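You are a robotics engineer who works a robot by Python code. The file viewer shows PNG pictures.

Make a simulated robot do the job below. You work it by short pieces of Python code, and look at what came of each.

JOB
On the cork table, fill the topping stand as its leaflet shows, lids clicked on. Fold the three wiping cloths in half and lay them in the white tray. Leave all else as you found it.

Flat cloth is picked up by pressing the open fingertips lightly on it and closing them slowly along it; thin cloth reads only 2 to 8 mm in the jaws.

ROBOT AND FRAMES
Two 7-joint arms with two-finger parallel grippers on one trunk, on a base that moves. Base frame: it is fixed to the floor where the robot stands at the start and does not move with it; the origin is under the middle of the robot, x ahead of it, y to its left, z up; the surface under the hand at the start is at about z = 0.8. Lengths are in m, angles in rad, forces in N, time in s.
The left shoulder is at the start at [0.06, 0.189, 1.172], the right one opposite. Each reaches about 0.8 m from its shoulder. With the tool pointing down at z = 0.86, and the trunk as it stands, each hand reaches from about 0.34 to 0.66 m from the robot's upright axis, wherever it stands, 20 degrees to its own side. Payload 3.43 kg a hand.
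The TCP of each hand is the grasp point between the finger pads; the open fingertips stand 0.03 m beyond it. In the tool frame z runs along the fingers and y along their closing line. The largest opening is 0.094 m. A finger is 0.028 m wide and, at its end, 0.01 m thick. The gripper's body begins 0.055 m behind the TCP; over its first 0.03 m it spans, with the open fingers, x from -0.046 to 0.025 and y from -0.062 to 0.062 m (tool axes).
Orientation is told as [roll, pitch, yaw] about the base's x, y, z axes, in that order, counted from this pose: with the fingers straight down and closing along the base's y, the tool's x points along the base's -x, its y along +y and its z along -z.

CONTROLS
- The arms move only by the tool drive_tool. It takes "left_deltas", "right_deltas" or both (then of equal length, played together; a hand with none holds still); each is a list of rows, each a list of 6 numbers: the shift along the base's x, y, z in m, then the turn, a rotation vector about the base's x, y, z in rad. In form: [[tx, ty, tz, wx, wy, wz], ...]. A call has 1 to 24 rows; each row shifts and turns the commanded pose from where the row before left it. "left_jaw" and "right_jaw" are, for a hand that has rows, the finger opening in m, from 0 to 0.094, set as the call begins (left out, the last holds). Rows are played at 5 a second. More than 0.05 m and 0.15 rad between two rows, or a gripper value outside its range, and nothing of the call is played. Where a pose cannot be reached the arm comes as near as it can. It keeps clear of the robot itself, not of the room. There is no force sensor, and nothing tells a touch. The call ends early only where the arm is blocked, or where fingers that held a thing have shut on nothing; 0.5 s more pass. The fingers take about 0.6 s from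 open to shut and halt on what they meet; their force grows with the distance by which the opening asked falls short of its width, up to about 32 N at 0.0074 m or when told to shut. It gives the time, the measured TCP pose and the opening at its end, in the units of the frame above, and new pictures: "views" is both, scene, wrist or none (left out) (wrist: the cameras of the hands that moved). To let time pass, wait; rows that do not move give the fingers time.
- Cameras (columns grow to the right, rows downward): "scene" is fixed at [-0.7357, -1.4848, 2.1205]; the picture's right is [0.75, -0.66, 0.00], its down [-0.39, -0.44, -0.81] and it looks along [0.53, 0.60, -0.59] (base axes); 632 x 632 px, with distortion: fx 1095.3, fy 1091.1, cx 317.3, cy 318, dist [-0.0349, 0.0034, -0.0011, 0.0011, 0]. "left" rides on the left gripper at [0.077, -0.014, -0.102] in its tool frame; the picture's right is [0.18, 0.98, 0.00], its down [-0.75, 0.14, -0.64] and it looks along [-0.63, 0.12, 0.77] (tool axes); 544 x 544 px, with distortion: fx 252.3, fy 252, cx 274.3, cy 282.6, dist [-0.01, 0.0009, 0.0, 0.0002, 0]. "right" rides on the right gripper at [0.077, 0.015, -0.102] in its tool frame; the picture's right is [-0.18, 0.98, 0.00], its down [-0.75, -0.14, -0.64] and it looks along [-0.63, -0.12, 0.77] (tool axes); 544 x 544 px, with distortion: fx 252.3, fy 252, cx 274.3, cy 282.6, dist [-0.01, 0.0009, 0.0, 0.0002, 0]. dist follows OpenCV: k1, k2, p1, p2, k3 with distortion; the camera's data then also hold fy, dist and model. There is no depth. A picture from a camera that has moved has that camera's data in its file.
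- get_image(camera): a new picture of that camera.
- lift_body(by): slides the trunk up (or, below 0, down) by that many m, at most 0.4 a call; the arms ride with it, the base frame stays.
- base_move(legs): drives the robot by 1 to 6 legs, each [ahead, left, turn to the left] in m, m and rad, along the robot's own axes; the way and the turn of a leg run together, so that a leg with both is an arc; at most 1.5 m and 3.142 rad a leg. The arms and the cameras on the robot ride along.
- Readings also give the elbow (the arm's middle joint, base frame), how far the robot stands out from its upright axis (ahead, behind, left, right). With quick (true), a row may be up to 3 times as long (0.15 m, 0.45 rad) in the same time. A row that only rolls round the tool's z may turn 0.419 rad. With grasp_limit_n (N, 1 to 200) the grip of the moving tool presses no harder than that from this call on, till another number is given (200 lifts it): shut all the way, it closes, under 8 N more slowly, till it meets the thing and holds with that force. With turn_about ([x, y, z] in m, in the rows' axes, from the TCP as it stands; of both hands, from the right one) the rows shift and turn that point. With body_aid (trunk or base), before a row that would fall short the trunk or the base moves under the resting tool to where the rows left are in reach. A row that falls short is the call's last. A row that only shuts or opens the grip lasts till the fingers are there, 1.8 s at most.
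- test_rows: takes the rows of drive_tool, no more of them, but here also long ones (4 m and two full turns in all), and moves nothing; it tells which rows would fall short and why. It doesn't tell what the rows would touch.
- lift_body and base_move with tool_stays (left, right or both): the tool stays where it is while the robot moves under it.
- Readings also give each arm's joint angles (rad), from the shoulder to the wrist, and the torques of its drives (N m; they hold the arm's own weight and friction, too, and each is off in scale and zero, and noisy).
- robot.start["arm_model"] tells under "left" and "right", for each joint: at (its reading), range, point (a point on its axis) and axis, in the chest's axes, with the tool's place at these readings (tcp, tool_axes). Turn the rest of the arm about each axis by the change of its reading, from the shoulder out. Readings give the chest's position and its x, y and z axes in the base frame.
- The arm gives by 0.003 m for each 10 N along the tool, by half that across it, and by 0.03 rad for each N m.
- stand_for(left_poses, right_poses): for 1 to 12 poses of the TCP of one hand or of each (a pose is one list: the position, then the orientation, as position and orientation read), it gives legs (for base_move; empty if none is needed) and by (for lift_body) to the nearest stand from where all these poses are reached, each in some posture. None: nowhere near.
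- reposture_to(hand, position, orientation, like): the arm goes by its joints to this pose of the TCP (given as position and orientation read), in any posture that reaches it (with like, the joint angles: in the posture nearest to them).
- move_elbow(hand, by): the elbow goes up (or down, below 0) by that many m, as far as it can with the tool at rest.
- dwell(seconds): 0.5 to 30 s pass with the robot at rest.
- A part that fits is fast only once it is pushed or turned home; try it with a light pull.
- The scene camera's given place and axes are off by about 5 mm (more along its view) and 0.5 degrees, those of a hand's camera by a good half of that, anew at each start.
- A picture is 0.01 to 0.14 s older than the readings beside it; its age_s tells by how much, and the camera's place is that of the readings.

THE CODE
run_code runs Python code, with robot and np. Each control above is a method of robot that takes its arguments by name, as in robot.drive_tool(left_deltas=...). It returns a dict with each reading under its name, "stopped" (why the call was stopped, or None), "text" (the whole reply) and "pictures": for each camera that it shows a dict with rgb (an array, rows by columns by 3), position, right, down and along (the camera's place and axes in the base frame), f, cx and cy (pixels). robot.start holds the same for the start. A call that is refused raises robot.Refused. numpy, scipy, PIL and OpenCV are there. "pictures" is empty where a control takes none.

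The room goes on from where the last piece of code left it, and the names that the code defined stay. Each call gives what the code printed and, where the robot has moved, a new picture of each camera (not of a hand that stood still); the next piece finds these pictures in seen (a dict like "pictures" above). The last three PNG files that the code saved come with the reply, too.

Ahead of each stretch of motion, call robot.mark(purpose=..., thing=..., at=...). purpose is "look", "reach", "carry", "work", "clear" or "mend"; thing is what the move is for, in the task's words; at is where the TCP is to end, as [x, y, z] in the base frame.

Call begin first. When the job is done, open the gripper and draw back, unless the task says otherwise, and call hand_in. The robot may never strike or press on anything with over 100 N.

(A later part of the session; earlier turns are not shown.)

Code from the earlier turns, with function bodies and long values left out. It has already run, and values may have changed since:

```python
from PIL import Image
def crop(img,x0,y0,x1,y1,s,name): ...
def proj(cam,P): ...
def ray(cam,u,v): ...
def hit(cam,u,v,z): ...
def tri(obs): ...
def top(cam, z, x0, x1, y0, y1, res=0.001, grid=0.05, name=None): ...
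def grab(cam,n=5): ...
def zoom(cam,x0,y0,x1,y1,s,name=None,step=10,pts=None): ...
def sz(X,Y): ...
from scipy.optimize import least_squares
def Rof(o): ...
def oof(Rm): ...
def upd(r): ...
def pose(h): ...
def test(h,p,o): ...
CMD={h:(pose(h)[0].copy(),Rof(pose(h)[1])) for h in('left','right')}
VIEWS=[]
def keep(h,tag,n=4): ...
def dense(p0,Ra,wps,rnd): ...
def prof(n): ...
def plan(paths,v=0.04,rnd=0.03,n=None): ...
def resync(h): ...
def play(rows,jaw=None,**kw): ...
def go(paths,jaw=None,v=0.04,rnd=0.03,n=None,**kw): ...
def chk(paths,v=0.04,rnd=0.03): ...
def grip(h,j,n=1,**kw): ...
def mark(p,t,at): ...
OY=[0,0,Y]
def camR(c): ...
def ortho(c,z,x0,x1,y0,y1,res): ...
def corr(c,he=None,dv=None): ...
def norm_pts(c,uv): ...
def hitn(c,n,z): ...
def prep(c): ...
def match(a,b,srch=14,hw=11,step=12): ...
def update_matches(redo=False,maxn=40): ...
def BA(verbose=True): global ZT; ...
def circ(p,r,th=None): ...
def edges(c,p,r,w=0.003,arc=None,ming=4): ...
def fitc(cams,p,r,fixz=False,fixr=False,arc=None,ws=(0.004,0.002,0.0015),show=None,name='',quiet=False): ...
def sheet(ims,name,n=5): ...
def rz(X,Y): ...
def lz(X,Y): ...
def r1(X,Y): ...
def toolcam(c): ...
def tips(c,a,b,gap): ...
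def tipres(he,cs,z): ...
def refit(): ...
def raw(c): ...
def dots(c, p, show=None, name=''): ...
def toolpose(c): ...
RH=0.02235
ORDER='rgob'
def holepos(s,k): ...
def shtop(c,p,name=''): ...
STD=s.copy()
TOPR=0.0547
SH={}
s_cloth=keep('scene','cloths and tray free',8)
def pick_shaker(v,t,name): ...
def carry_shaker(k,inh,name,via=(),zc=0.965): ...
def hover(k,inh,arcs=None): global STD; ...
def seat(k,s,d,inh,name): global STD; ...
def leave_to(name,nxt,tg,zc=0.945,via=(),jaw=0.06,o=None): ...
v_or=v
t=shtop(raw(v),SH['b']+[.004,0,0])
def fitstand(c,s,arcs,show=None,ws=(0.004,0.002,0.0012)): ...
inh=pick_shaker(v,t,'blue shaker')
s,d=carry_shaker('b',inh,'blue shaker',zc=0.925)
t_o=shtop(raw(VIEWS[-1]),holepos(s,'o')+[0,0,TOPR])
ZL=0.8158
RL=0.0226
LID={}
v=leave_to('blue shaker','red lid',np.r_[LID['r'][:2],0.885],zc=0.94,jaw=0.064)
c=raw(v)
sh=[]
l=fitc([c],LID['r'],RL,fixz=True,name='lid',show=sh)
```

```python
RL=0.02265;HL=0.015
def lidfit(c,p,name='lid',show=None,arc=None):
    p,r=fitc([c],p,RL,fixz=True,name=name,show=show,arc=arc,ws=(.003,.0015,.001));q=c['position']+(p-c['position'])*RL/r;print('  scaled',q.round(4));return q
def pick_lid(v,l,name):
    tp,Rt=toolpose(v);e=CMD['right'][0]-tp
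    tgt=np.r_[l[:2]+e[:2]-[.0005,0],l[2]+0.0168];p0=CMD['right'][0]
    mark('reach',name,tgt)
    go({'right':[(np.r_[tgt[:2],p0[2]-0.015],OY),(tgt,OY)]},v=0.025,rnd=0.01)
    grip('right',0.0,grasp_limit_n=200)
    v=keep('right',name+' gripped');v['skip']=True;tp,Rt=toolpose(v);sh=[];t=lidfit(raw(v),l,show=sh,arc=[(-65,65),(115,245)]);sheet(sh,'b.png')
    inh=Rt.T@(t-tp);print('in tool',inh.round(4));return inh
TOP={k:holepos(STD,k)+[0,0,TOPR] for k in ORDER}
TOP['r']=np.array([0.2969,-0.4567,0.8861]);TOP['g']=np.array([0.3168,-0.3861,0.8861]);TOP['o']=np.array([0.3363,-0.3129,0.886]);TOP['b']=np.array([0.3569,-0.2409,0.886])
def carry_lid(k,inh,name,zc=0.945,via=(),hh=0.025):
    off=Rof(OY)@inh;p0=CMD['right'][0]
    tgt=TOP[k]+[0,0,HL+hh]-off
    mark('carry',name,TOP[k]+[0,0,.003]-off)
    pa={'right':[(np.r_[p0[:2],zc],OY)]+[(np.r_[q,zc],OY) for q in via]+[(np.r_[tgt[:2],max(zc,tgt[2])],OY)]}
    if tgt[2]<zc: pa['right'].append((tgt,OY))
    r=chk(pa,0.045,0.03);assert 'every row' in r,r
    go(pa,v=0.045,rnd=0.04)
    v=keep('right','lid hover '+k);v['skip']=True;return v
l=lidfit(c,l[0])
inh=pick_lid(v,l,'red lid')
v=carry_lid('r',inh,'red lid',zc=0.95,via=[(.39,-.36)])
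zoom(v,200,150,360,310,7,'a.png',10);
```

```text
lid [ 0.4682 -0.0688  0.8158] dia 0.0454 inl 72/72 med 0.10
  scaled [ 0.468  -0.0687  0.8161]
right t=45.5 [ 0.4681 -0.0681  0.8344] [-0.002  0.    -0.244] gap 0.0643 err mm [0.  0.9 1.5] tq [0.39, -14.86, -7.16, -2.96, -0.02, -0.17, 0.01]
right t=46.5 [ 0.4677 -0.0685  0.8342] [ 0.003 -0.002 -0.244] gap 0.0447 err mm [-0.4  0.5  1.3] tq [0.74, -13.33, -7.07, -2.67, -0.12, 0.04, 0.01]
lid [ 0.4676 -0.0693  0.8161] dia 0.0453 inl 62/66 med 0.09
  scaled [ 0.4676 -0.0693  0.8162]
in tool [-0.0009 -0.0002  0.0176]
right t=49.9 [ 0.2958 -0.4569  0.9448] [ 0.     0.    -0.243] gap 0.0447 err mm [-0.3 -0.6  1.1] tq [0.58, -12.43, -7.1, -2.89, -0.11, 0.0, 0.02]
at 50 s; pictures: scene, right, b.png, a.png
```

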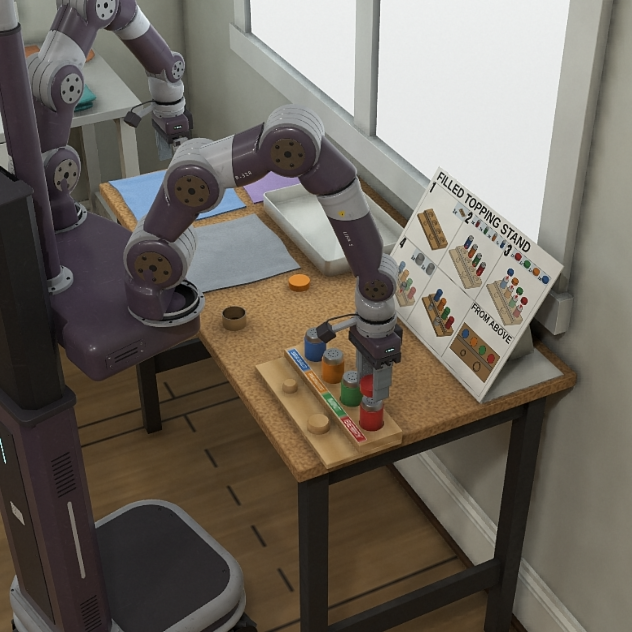

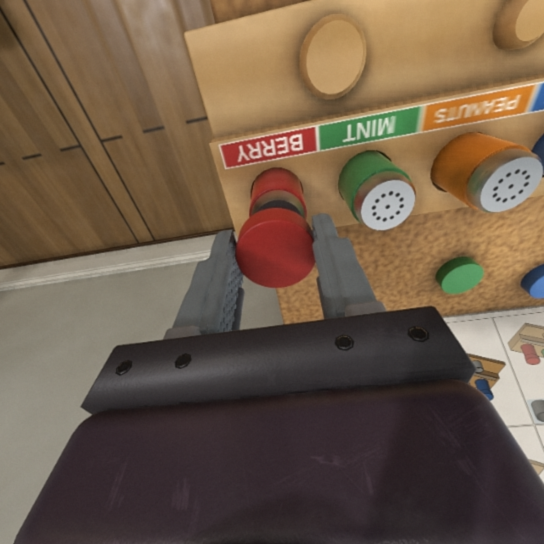

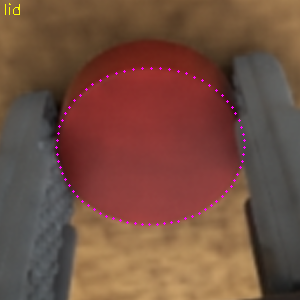

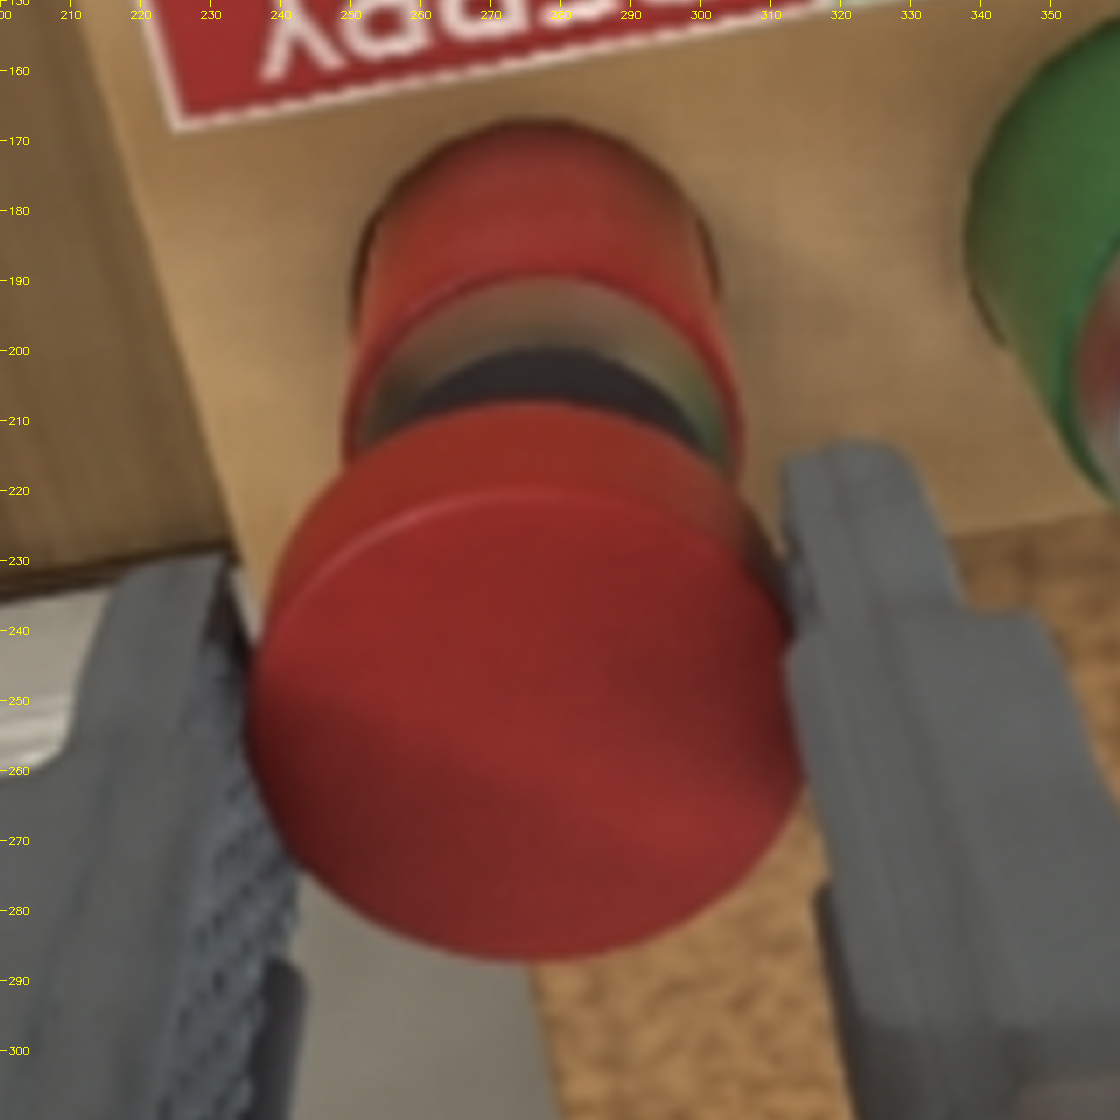

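```python
c=raw(v);sh=[]
tg_=shtop(c,TOP['g']);to_=shtop(c,TOP['o'])
rt=fitc([c],tg_,.017,fixz=True,name='green rim',show=sh,ws=(.0015,.001));RT=rt[1]
tp,Rt=toolpose(v);ARCL=[(-65,65),(115,245)]
l=lidfit(c,tp+Rt@inh,show=sh,arc=ARCL);print('in tool',(Rt.T@(l-tp)).round(4),oof(Rt))
t=fitc([c],np.r_[TOP['r'][:2],tg_[2]],RT,fixz=True,fixr=True,arc=(-44,44),ws=(.0015,.001),name='red rim',show=sh)[0]
print('top - lid',((t-l)*1000).round(1))
# neck profile from the green shaker
for dz in (0.011,0.012,0.013,0.014):
    fitc([c],tg_-[0,0,dz],.019,fixz=True,arc=(-75,75),ws=(.0012,.001),name='neck base %.3f'%dz,show=sh)
sheet(sh,'a.png',4)
```

```text
dots  [ 0.3153 -0.3856  0.8861] n 12 r 0.00903
  scaled top [ 0.3149 -0.3858  0.8867]
dots  [ 0.3338 -0.3127  0.886 ] n 12 r 0.00902
  scaled top [ 0.3335 -0.3129  0.8863]
green rim [ 0.3148 -0.3859  0.8867] dia 0.0340 inl 72/72 med 0.05
lid [ 0.2957 -0.4577  0.927 ] dia 0.0453 inl 59/66 med 0.09
  scaled [ 0.2957 -0.4577  0.927 ]
in tool [-0.0008 -0.0003  0.0176] [ 0.00118135 -0.00136659 -0.24405314]
red rim [ 0.2963 -0.4562  0.8867] dia 0.0340 inl 23/23 med 0.08
top - lid [  0.7   1.5 -40.4]
neck base 0.011 [ 0.3145 -0.386   0.8757] dia 0.0381 inl 38/38 med 0.06
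neck base 0.012 [ 0.3151 -0.3858  0.8747] dia 0.0384 inl 38/38 med 0.06
neck base 0.013 [ 0.3156 -0.3855  0.8737] dia 0.0386 inl 38/38 med 0.06
neck base 0.014 [ 0.3161 -0.3853  0.8727] dia 0.0388 inl 38/38 med 0.07
at 50 s; pictures: a.png
```

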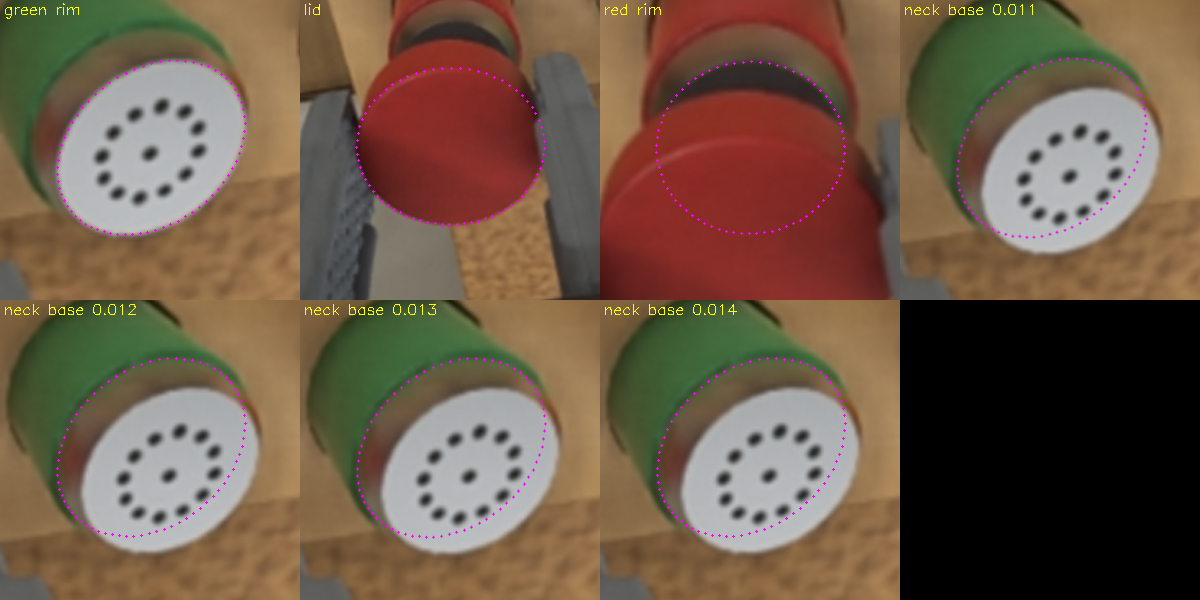

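```python
def lidstate(k,inh,zt,tag):
    v=keep('right',tag);v['skip']=True;c=raw(v);tp,Rt=toolpose(v);sh=[]
    l=lidfit(c,tp+Rt@inh,show=sh,arc=ARCL)
    print(tag,'lid top over shaker top mm %.1f'%((l[2]-zt)*1000),'in tool',(Rt.T@(l-tp)).round(4));return v,l
p0=CMD['right'][0].copy();dx=np.array([.0009,.0013,0]);zt=t[2];dz=t[2]-l[2]+0.003
ph=p0+dx+[0,0,dz]
go({'right':[(p0+dx+[0,0,-.015],OY),(ph,OY)]},v=0.012,rnd=0.003)
va,la=lidstate('r',inh,zt,'set on')
```

```text
right t=51.3 [ 0.2975 -0.4556  0.9088] [-0.002 -0.002 -0.244] gap 0.0447 err mm [ 0.5 -0.6  2.5] tq [-0.29, -10.44, -5.93, -2.39, -0.13, 0.02, 0.05]
lid [ 0.2975 -0.4566  0.8909] dia 0.0453 inl 57/66 med 0.09
  scaled [ 0.2975 -0.4566  0.8908]
set on lid top over shaker top mm 4.2 in tool [-0.0009 -0.0003  0.0177]
at 51 s; pictures: scene, right
```

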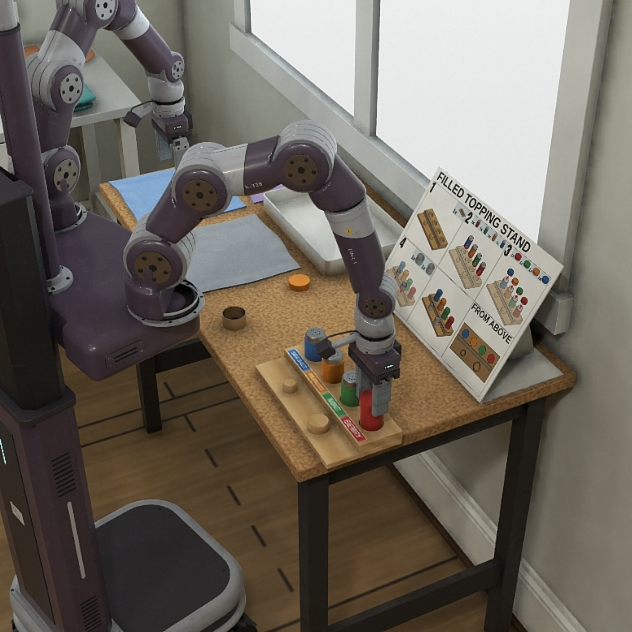

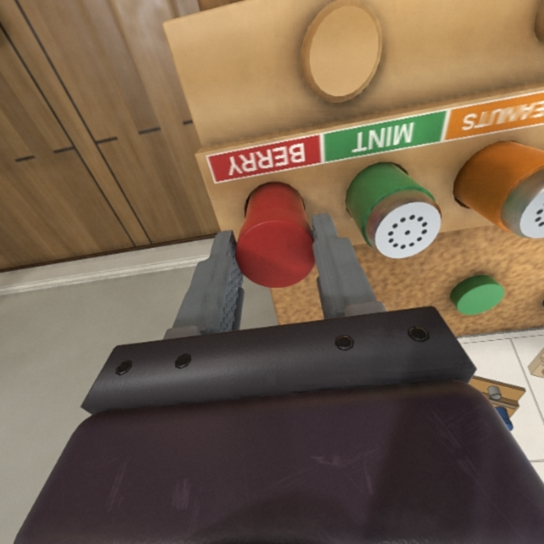

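```python
mark('work','red lid',ph)
go({'right':[(ph-[0,0,.006],OY)]},n=2)
vb,lb=lidstate('r',inh,zt,'pressed')
shtop(raw(va),TOP['g']);shtop(raw(vb),TOP['g'])
sheet([zoom(x,200,150,360,310,4,None,20) for x in(va,vb)],'a.png')
```

```text
right t=51.8 [ 0.2975 -0.4553  0.9076] [-0.005 -0.004 -0.244] gap 0.0447 err mm [ 0.5 -0.3  7.3] tq [0.17, -5.74, -2.79, -0.58, 0.03, -0.03, 0.0]
lid [ 0.2971 -0.4564  0.8897] dia 0.0454 inl 57/66 med 0.10
  scaled [ 0.297  -0.4563  0.8899]
pressed lid top over shaker top mm 3.2 in tool [-0.0008 -0.0003  0.0174]
dots  [ 0.3155 -0.386   0.8861] n 12 r 0.00899
  scaled top [ 0.3156 -0.386   0.886 ]
dots  [ 0.3154 -0.3861  0.8861] n 12 r 0.00900
  scaled top [ 0.3154 -0.3861  0.8861]
at 52 s; pictures: scene, a.png
```

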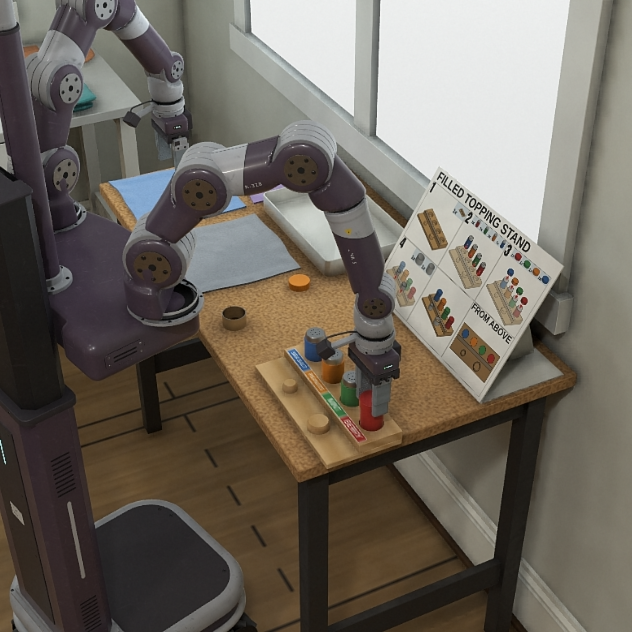

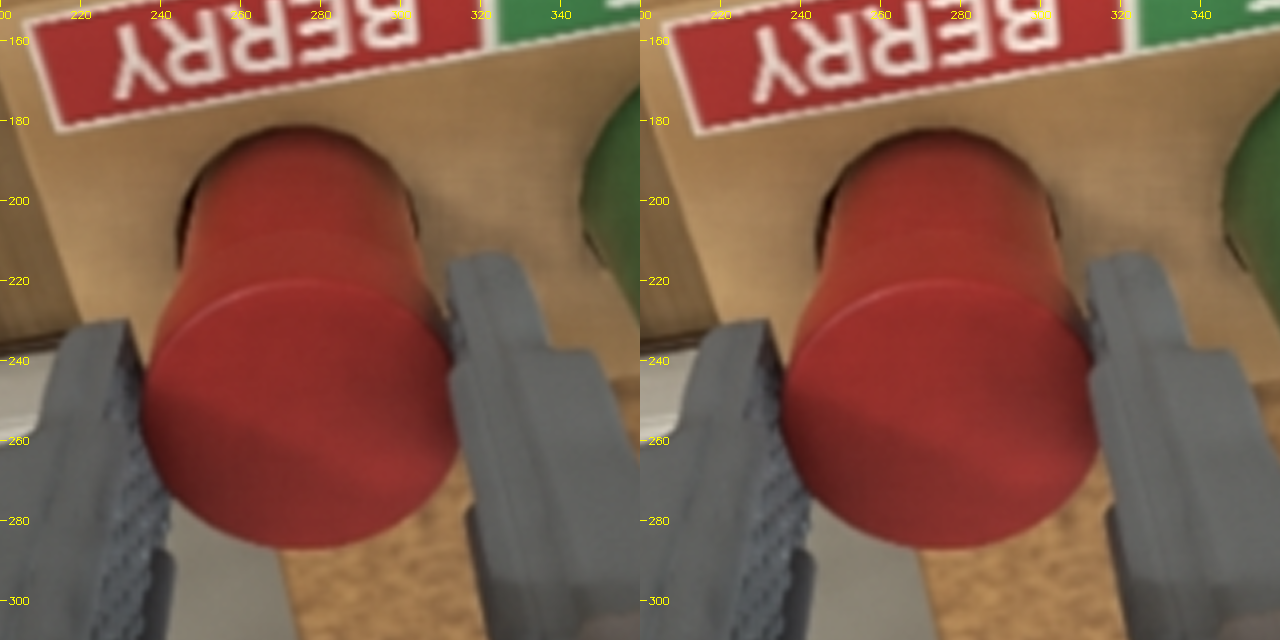

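```python
mark('work','red lid',ph+[0,0,.012])
go({'right':[(ph+[0,0,.012],OY)]},n=2)
vc,lc=lidstate('r',inh,zt,'pulled');sc_=grab('scene',4)
sheet([zoom(vc,200,150,360,310,4,None,20),zoom(sc_,340,370,404,434,10,None,20)],'a.png')
```

```text
right t=52.7 [ 0.2964 -0.4552  0.9197] [ 0.    -0.002 -0.245] gap 0.0447 err mm [-0.6 -0.2  1.4] tq [0.01, -12.16, -7.56, -3.06, -0.15, 0.05, 0.04]
lid [ 0.2968 -0.4565  0.9013] dia 0.0452 inl 59/65 med 0.09
  scaled [ 0.2969 -0.4565  0.9012]
pulled lid top over shaker top mm 14.5 in tool [-0.001  -0.0003  0.0177]
at 53 s; pictures: scene, right, a.png
```

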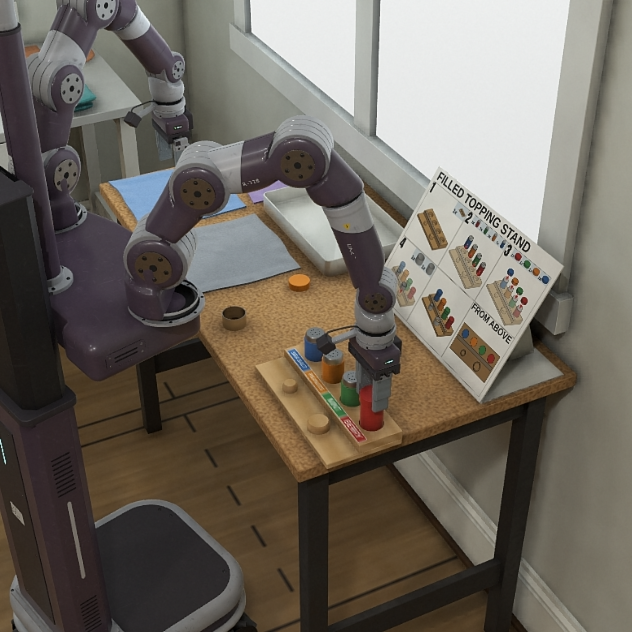

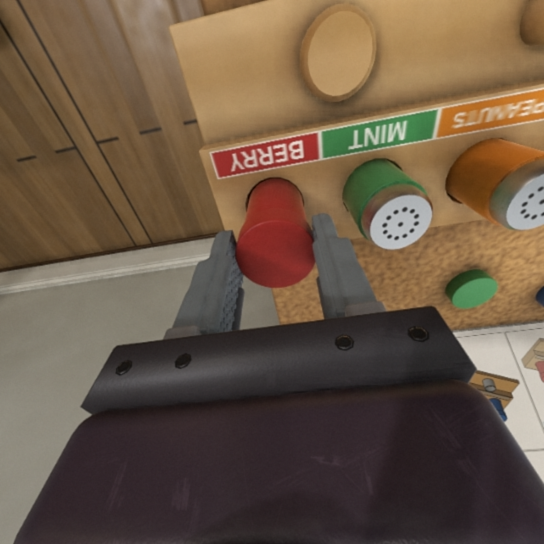

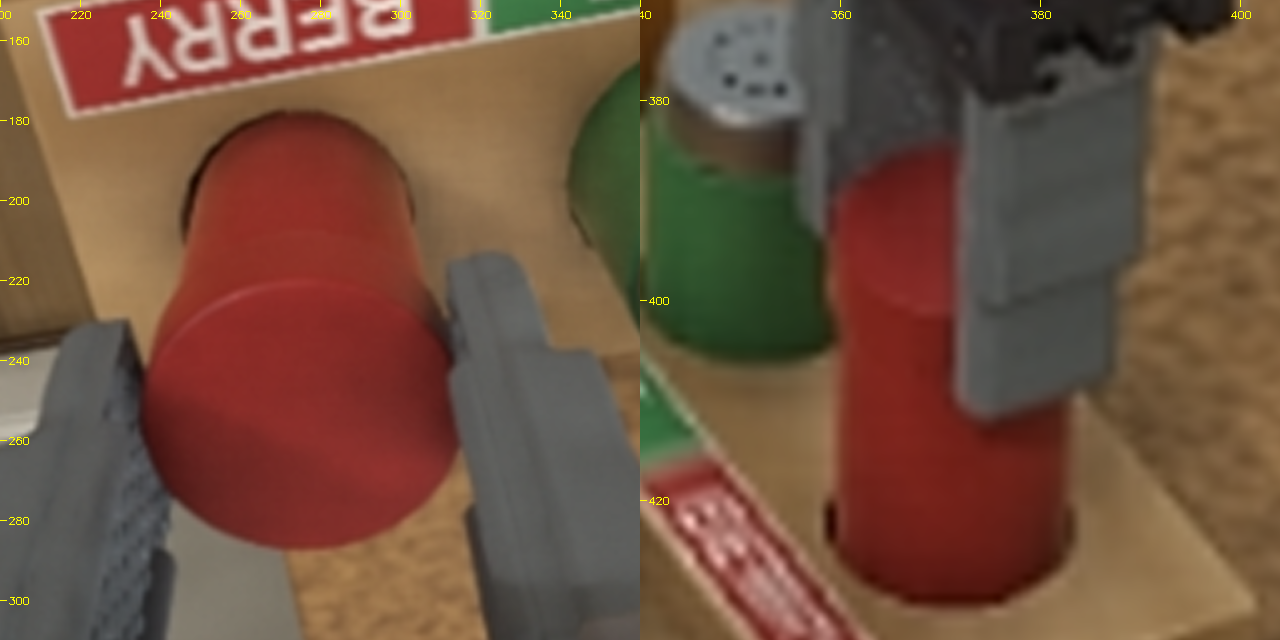

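```python
go({'right':[(ph+[0,0,.0003],OY)]},n=2)
v=leave_to('red lid','green lid',np.r_[LID['g'][:2],0.885],zc=0.945,jaw=0.062)
l=lidfit(raw(v),LID['g'])
```

```text
right t=53.5 [ 0.2973 -0.4555  0.9079] [ 0.     0.    -0.245] gap 0.0447 err mm [ 0.3 -0.5  1.3] tq [0.36, -12.8, -7.16, -2.44, -0.01, -0.03, -0.01]
right t=54.3 [ 0.2969 -0.4556  0.9071] [ 0.     0.    -0.245] gap 0.0617 err mm [-0.1 -0.6  0.5] tq [0.06, -12.69, -6.88, -2.61, -0.1, 0.0, 0.0]
right t=56.5 [ 0.4905 -0.2999  0.8859] [-0.004  0.002 -0.244] gap 0.0617 err mm [ 0.5 -0.4  0.9] tq [0.45, -15.69, -7.67, -3.35, -0.07, -0.03, 0.02]
lid [ 0.4884 -0.3017  0.8158] dia 0.0456 inl 70/72 med 0.10
  scaled [ 0.4879 -0.3015  0.8171]
at 56 s; pictures: scene, right
```

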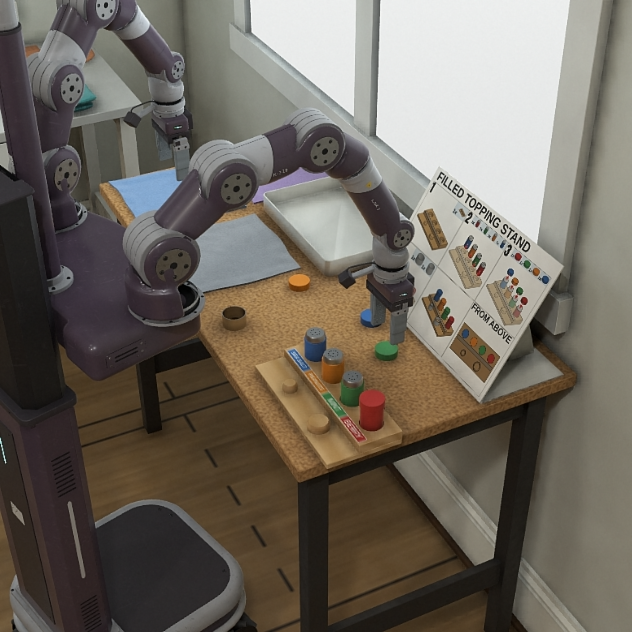

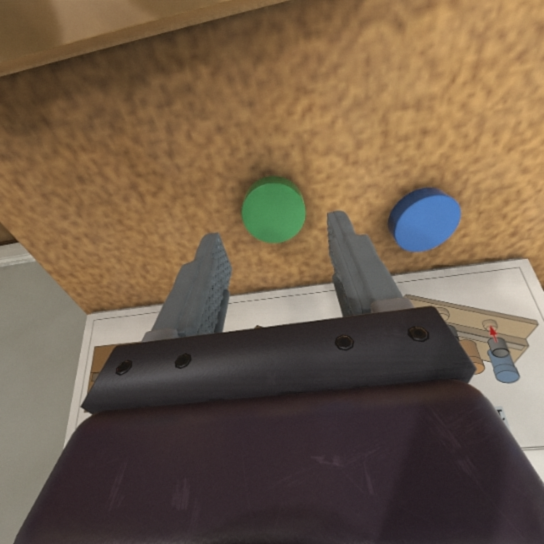

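```python
v_gl=v
TOP['g']=np.array([0.3154,-0.3860,0.8861]);TOP['o']=np.array([0.3345,-0.3129,0.8861])
def lid_hover(v,k,inh):
    c=raw(v);sh=[];i=ORDER.index(k)
    zs=[shtop(c,TOP[j],j)[2] for j in ORDER[i+1:i+2]]
    zt=zs[0] if zs else 0.8862
    tp,Rt=toolpose(v);l=lidfit(c,tp+Rt@inh,show=sh,arc=ARCL);print('in tool',(Rt.T@(l-tp)).round(4),oof(Rt))
    t=fitc([c],np.r_[TOP[k][:2],zt],RT,fixz=True,fixr=True,arc=(-44,44),ws=(.002,.0012,.001),name='rim',show=sh)[0]
    n=fitc([c],t-[0,0,.0115],0.0191,fixz=True,fixr=True,arc=(-60,60),ws=(.001,.001),name='neck',show=sh)[0]
    print('top - lid',((t-l)*1000).round(1),'neck-top',((n-t)*1000).round(1));sheet(sh,'a.png');return t,l
l[2]=0.8165
inh=pick_lid(v,l,'green lid')
v=carry_lid('g',inh,'green lid',zc=0.945)
t,l=lid_hover(v,'g',inh)
```

```text
right t=57.6 [ 0.4882 -0.3008  0.8344] [-0.004 -0.002 -0.244] gap 0.0615 err mm [ 0.2 -0.   1.1] tq [-0.26, -15.78, -7.48, -2.79, -0.1, -0.05, 0.07]
right t=58.6 [ 0.4881 -0.3013  0.8342] [ 0.    -0.002 -0.241] gap 0.0447 err mm [ 0.1 -0.5  0.9] tq [0.22, -14.71, -7.24, -3.05, -0.2, -0.09, 0.0]
lid [ 0.4886 -0.3024  0.8165] dia 0.0454 inl 58/66 med 0.11
  scaled [ 0.4884 -0.3023  0.8169]
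in tool [-0.0013 -0.0002  0.0171]
right t=60.7 [ 0.3149 -0.3856  0.9434] [-0.003  0.    -0.243] gap 0.0447 err mm [ 0.7 -0.1  0.2] tq [-0.25, -10.39, -6.93, -3.03, -0.11, 0.05, 0.01]
dots o [ 0.3348 -0.3129  0.8861] n 12 r 0.00894
  scaled top [ 0.3354 -0.3126  0.8851]
lid [ 0.3151 -0.3868  0.9258] dia 0.0452 inl 61/66 med 0.10
  scaled [ 0.3153 -0.3869  0.9255]
in tool [-0.0015 -0.0003  0.0175] [-0.00177553 -0.00119853 -0.24269311]
rim [ 0.3168 -0.3858  0.8851] dia 0.0340 inl 23/23 med 0.05
neck [ 0.3165 -0.3857  0.8736] dia 0.0382 inl 31/31 med 0.05
top - lid [  1.4   1.  -40.4] neck-top [ -0.2   0.2 -11.5]
at 61 s; pictures: scene, right, b.png, a.png
```

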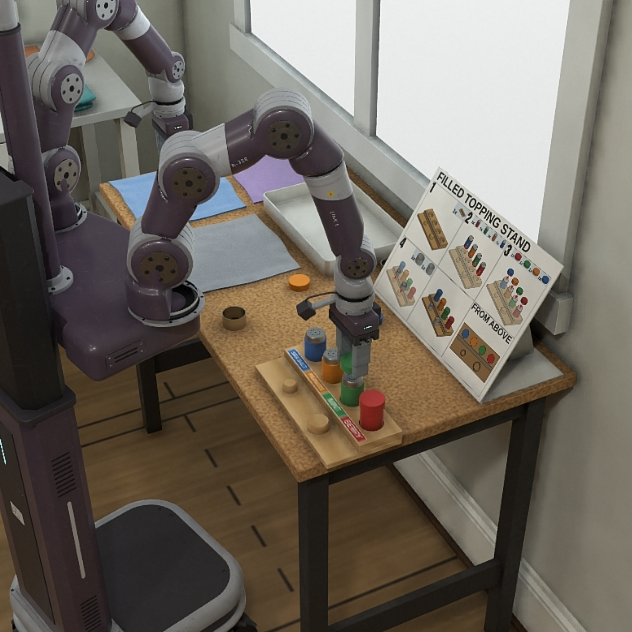

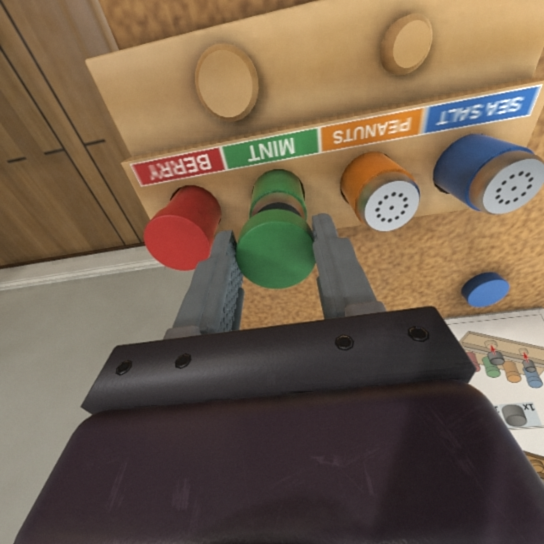

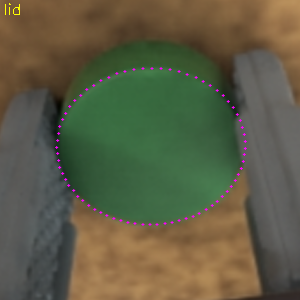

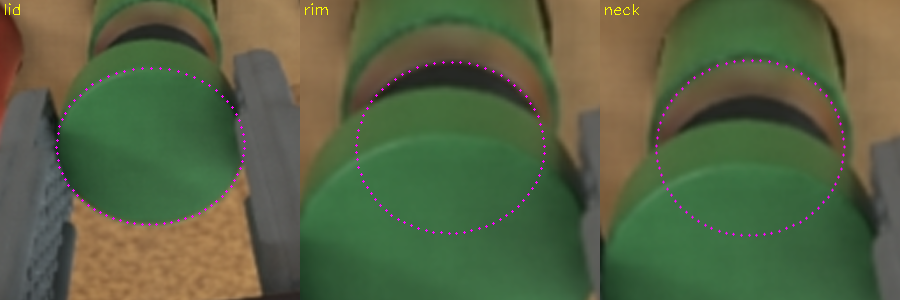

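```python
def press_lid(k,inh,dxy,l,name,zt=0.8862):
    p0=CMD['right'][0].copy();dx=np.r_[dxy,0];ph=p0+dx+[0,0,zt-l[2]+0.003]
    go({'right':[(p0+dx+[0,0,-.015],OY),(ph,OY)]},v=0.012,rnd=0.003)
    va,la=lidstate(k,inh,zt,'set on')
    assert la[2]-zt<0.0065,'lid sits high'
    mark('work',name,ph)
    go({'right':[(ph-[0,0,.0065],OY)]},n=2)
    vb,lb=lidstate(k,inh,zt,'pressed')
    mark('work',name,ph+[0,0,.011])
    go({'right':[(ph+[0,0,.011],OY)]},n=2)
    vc,lc=lidstate(k,inh,zt,'pulled');sc_=grab('scene',4);u=proj(sc_,lc)+[0,14]
    sheet([zoom(vc,200,150,360,310,4,None,20),zoom(sc_,int(u[0])-32,int(u[1])-32,int(u[0])+32,int(u[1])+32,10,None,20)],'a.png')
    return ph
ph=press_lid('g',inh,[.0009,.001],l,'green lid')
```

```text
right t=61.7 [ 0.3155 -0.3849  0.9084] [-0.003  0.    -0.243] gap 0.0447 err mm [ 0.4 -0.4  1.4] tq [0.1, -10.13, -6.12, -2.33, -0.15, -0.01, 0.02]
lid [ 0.3155 -0.386   0.8909] dia 0.0452 inl 61/66 med 0.11
  scaled [ 0.3157 -0.3861  0.8906]
set on lid top over shaker top mm 4.4 in tool [-0.0015 -0.0004  0.0175]
right t=62.3 [ 0.3157 -0.3846  0.9072] [-0.005 -0.001 -0.243] gap 0.0447 err mm [ 0.6 -0.1  6.7] tq [-0.36, -5.46, -3.08, -0.8, 0.22, -0.13, -0.14]
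lid [ 0.3157 -0.3858  0.8897] dia 0.0452 inl 62/66 med 0.08
  scaled [ 0.3159 -0.3859  0.8895]
pressed lid top over shaker top mm 3.3 in tool [-0.0014 -0.0004  0.0173]
right t=63.1 [ 0.3149 -0.3842  0.9188] [-0.003 -0.001 -0.243] gap 0.0447 err mm [-0.2  0.3  0.8] tq [0.42, -10.93, -6.97, -2.48, -0.07, 0.05, 0.01]
lid [ 0.315  -0.3853  0.9013] dia 0.0451 inl 60/66 med 0.10
  scaled [ 0.3153 -0.3854  0.9008]
pulled lid top over shaker top mm 14.6 in tool [-0.0016 -0.0004  0.0175]
at 63 s; pictures: scene, right, a.png
```

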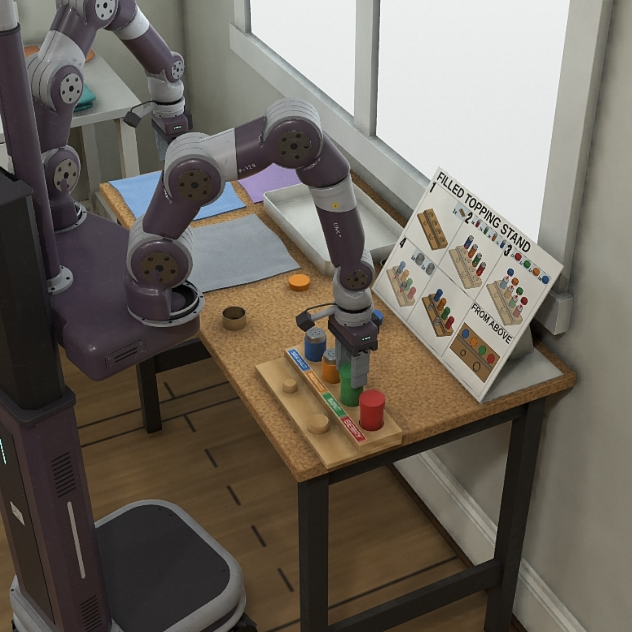

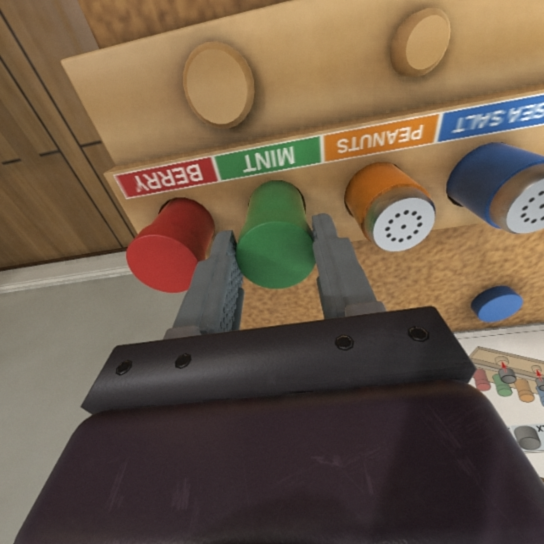

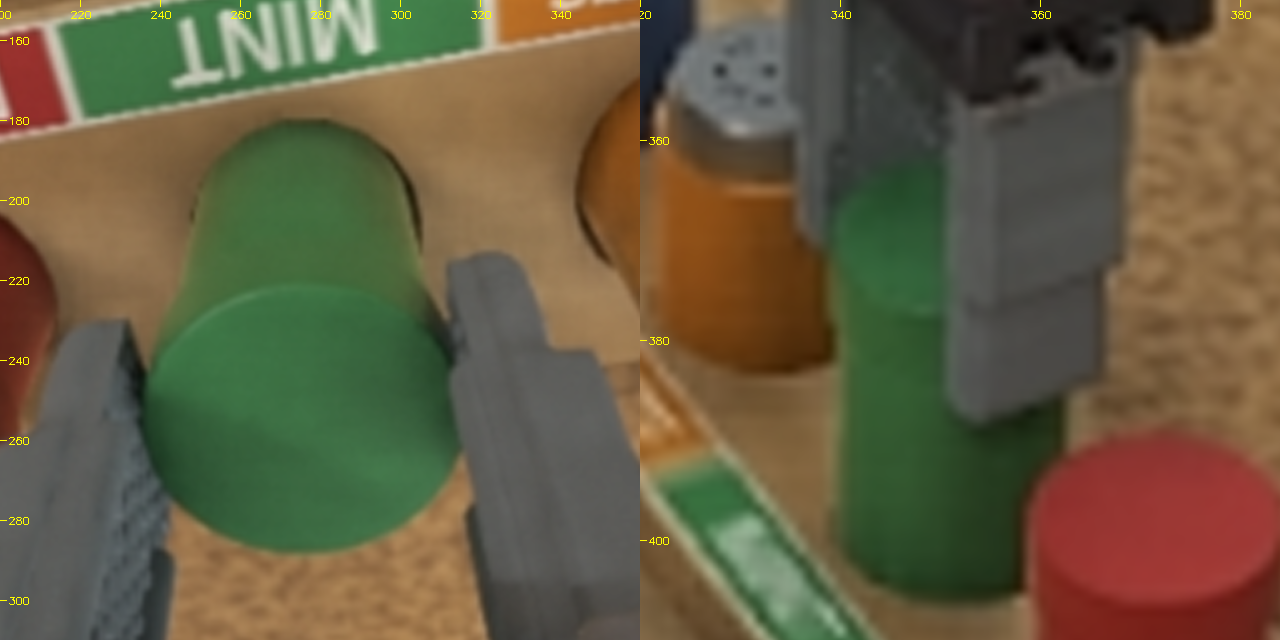

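```python
TOP['o']=shtop(raw(VIEWS[-2]),TOP['o']);TOP['o'][2]=.8862
v_pegs3=[x for x in VIEWS if x['tag']=='lid hover g'][0]
TOP['b']=dots(raw(v_pegs3),TOP['b'])[0]
go({'right':[(ph+[0,0,.0003],OY)]},n=2)
v=leave_to('green lid','orange lid',np.r_[LID['o'][:2],0.885],zc=0.945,jaw=0.061)
l=lidfit(raw(v),LID['o'])
```

```text
dots  [ 0.3348 -0.3133  0.8861] n 12 r 0.00897
  scaled top [ 0.3352 -0.3131  0.8856]
dots  [ 0.3533 -0.2413  0.886 ] n 12 r 0.00900
right t=63.9 [ 0.3157 -0.3847  0.9079] [-0.002  0.    -0.243] gap 0.0447 err mm [ 0.6 -0.2  0.6] tq [0.33, -11.84, -6.79, -1.88, -0.09, -0.07, -0.04]
right t=64.4 [ 0.3159 -0.3844  0.9082] [-0.002  0.002 -0.243] gap 0.0607 err mm [0.8 0.1 0.9] tq [0.43, -11.44, -6.7, -2.06, -0.09, -0.04, -0.03]
right t=67.5 [ 0.5172 -0.0036  0.886 ] [-0.002  0.002 -0.243] gap 0.0607 err mm [0.  0.5 1. ] tq [0.69, -16.12, -8.65, -4.58, -0.05, -0.07, 0.01]
lid [ 0.518  -0.0038  0.8158] dia 0.0457 inl 69/72 med 0.06
  scaled [ 0.5173 -0.0035  0.8174]
at 67 s; pictures: scene, right
```

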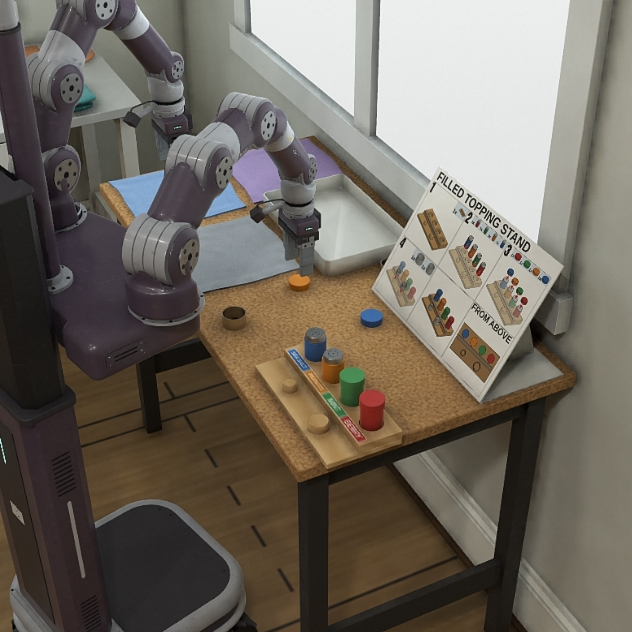

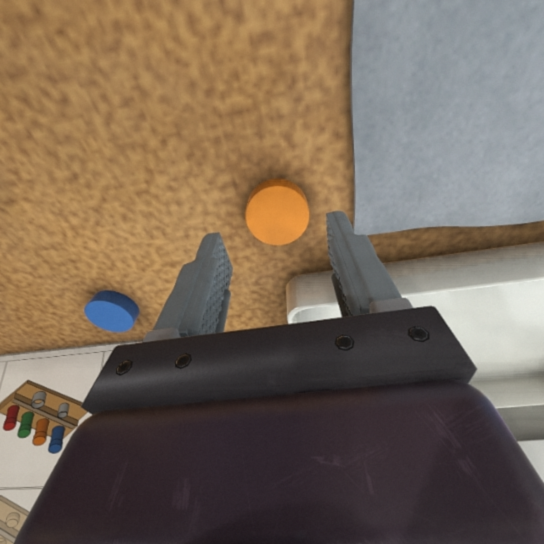

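```python
v_ol=v
def lid_hover(v,k,inh,zt=0.8862):
    c=raw(v);sh=[]
    tp,Rt=toolpose(v);l=lidfit(c,tp+Rt@inh,show=sh,arc=ARCL);print('in tool',(Rt.T@(l-tp)).round(4),oof(Rt))
    t=fitc([c],np.r_[TOP[k][:2],zt],RT,fixz=True,fixr=True,arc=(-44,44),ws=(.002,.0012,.001),name='rim',show=sh)[0]
    n=fitc([c],t-[0,0,.0115],0.0191,fixz=True,fixr=True,arc=(-60,60),ws=(.001,.001),name='neck',show=sh)[0]
    print('top - lid',((t-l)*1000).round(1),'neck-top',((n-t)*1000).round(1));sheet(sh,'a.png');return t,l
l[2]=0.8167
inh=pick_lid(v,l,'orange lid')
v=carry_lid('o',inh,'orange lid',zc=0.945)
t,l=lid_hover(v,'o',inh)
```

```text
right t=68.7 [ 0.5187 -0.0033  0.835 ] [ 0.002  0.    -0.243] gap 0.0605 err mm [0.8 0.2 1.5] tq [-0.17, -15.28, -7.49, -3.86, 0.01, -0.14, 0.04]
right t=69.7 [ 0.5191 -0.0029  0.835 ] [ 0.    -0.002 -0.243] gap 0.0445 err mm [1.2 0.6 1.5] tq [0.64, -15.55, -6.96, -2.94, -0.27, 0.2, 0.07]
lid [ 0.5181 -0.0038  0.8167] dia 0.0457 inl 62/66 med 0.14
  scaled [ 0.5174 -0.0034  0.8178]
in tool [ 0.0007 -0.0002  0.0167]
right t=72.5 [ 0.3356 -0.3133  0.9436] [-0.003  0.002 -0.244] gap 0.0445 err mm [-0.3 -0.2  0.7] tq [-0.11, -10.46, -6.46, -2.7, -0.02, 0.06, -0.08]
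lid [ 0.3337 -0.314   0.9264] dia 0.0449 inl 60/65 med 0.17
  scaled [ 0.3344 -0.3143  0.9253]
in tool [ 0.0001 -0.0002  0.0178] [-0.00252476  0.00160065 -0.24511728]
rim [ 0.3357 -0.3125  0.8862] dia 0.0340 inl 21/23 med 0.10
neck [ 0.3355 -0.3125  0.8747] dia 0.0382 inl 28/31 med 0.09
top - lid [  1.3   1.7 -39.1] neck-top [ -0.2   0.  -11.5]
at 73 s; pictures: scene, right, b.png, a.png
```

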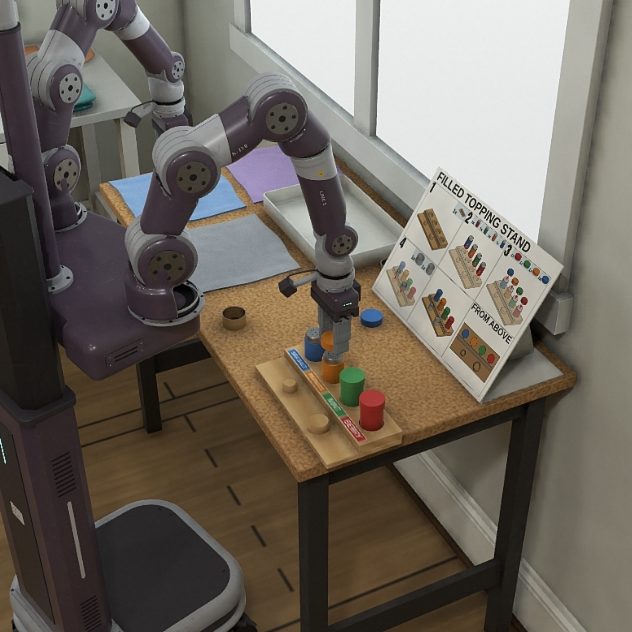

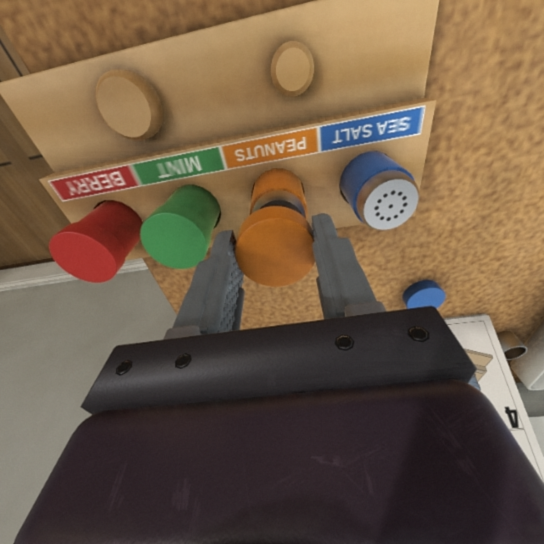

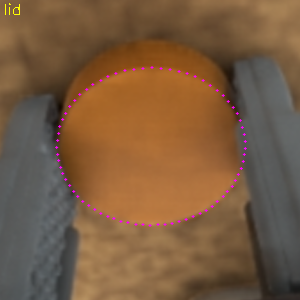

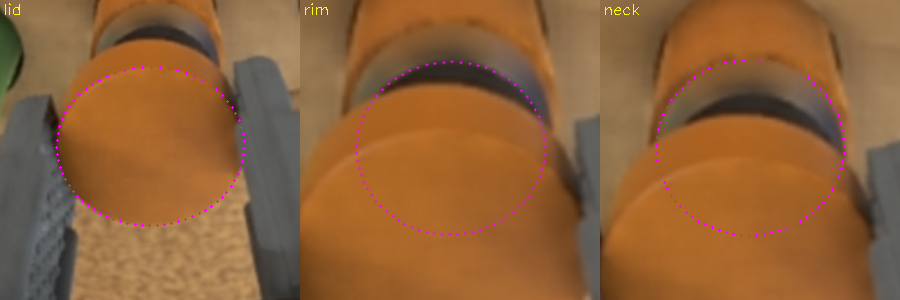

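```python
v_pegs4=v
l[2]=0.9258
ph=press_lid('o',inh,[.0013,.0015],l,'orange lid')
```

```text
right t=73.7 [ 0.3373 -0.3123  0.9083] [-0.005  0.002 -0.243] gap 0.0445 err mm [ 0.1 -0.7  2. ] tq [0.72, -8.96, -5.38, -1.91, -0.1, -0.16, 0.03]
lid [ 0.3354 -0.3128  0.8913] dia 0.0449 inl 63/65 med 0.17
  scaled [ 0.3361 -0.3131  0.8902]
set on lid top over shaker top mm 4.0 in tool [ 0.0001 -0.0003  0.0178]
right t=74.4 [ 0.3375 -0.3117  0.9071] [-0.006 -0.002 -0.243] gap 0.0445 err mm [ 0.3 -0.1  7.3] tq [0.3, -4.99, -2.89, -1.26, -0.48, -0.33, 0.23]
lid [ 0.3354 -0.3123  0.8902] dia 0.0449 inl 62/65 med 0.15
  scaled [ 0.336  -0.3126  0.8892]
pressed lid top over shaker top mm 3.0 in tool [ 0.0002 -0.0003  0.0177]
right t=75.2 [ 0.3368 -0.3111  0.9179] [-0.005  0.002 -0.243] gap 0.0445 err mm [-0.4  0.5  0.6] tq [0.1, -10.39, -6.81, -2.14, -0.02, 0.05, -0.03]
lid [ 0.3349 -0.3116  0.901 ] dia 0.0450 inl 63/66 med 0.16
  scaled [ 0.3355 -0.3118  0.9001]
pulled lid top over shaker top mm 13.9 in tool [ 0.0002 -0.0002  0.0176]
at 75 s; pictures: scene, right, a.png
```

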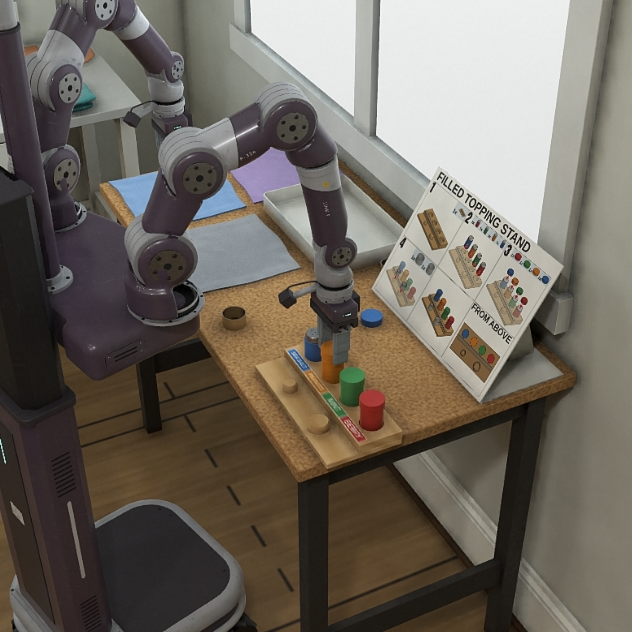

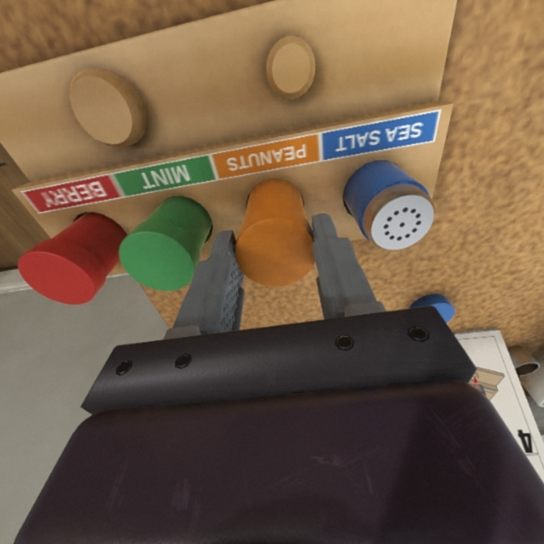

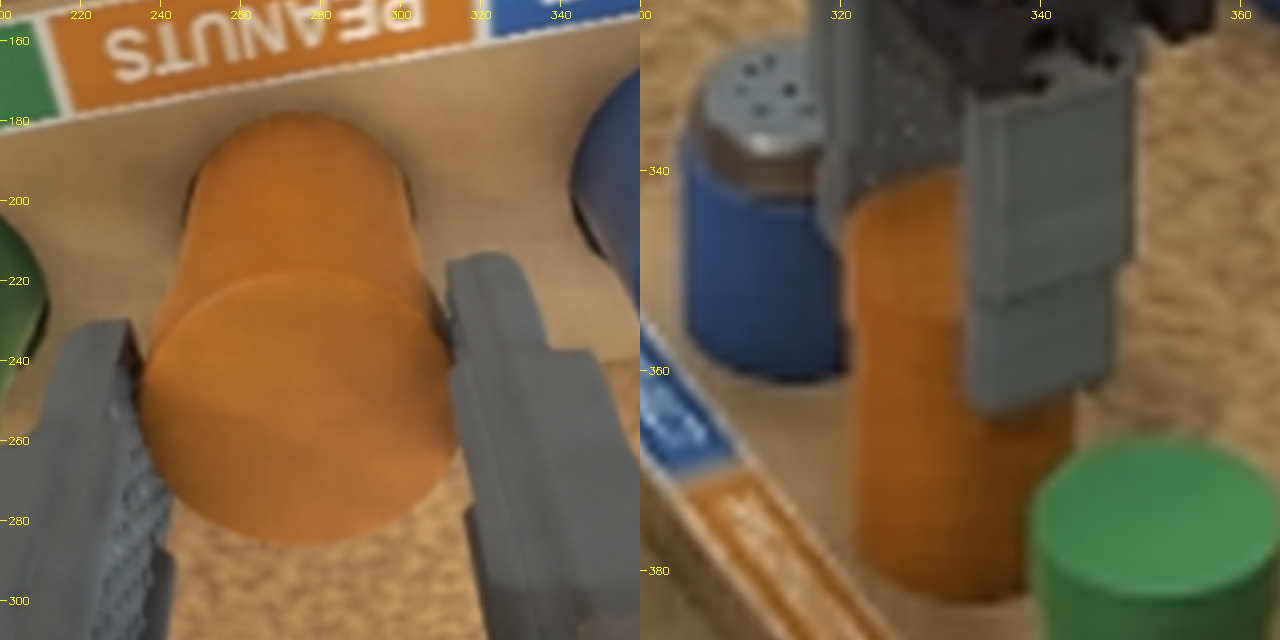

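```python
TOP['b']=dots(raw(VIEWS[-2]),TOP['b'])[0]
update_matches();BA()
a=zoom(v_or,220,180,400,340,4,None,20);b=zoom(v_pegs4,424,290,544,450,4,None,20)
Image.fromarray(np.hstack([a,b])).save('a.png')
zoom(v_gl,60,240,544,460,3,'b.png',20)
zoom(s_cloth,90,120,420,310,4.5,'c.png',20);
```

```text
dots  [ 0.3547 -0.2413  0.886 ] n 12 r 0.00899
ZT 0.8001 +- 0.0010 rms 0.52 n 5096 HE mm/mrad {'left': [2.1, -0.3, -2.2, 1.6, -6.3, 1.2], 'right': [0.1, -1.2, 0.8, 1.9, -7.2, 4.0]}
0 left start [ 2.9 -4.5  4.6 -6.7 -2.4 -4.4]
1 right start [ 1.3 -0.   1.1  5.6 -1.7 -0.5]
2 right over red [ 1.1  1.7  0.5  0.2 -1.3 -1.3]
3 left aside [ 6.3 -1.8  5.  -2.3 -2.3 -4.6]
7 right red gripped 2 [0.1 0.8 0.6 6.3 0.7 1.6]
11 right over green [-0.4 -1.   0.2 -2.9 -1.3  0.3]
13 right green shaker gripped [-0.3 -0.7  0.8 -3.8  3.5  0.1]
16 right over orange shaker [ 0.2  0.4 -1.1 -1.3  1.6 -0.8]
17 right orange shaker gripped [-0.8  0.3 -0.9 -1.   0.9 -0.7]
20 right over blue shaker [-0.6 -0.5 -0.2 -1.4 -1.3 -0.3]
21 right blue shaker gripped [-1.2 -0.8 -0.3 -1.6 -1.6 -0.4]
24 right over red lid [-0.6 -0.4 -0.3 -0.7  0.6 -0.3]
30 right over green lid [ 0.5  1.  -0.4  3.3  2.6  0.2]
36 right over orange lid [-0.3 -0.1 -1.  -2.3  0.6 -1. ]
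at 75 s; pictures: a.png, b.png, c.png
```

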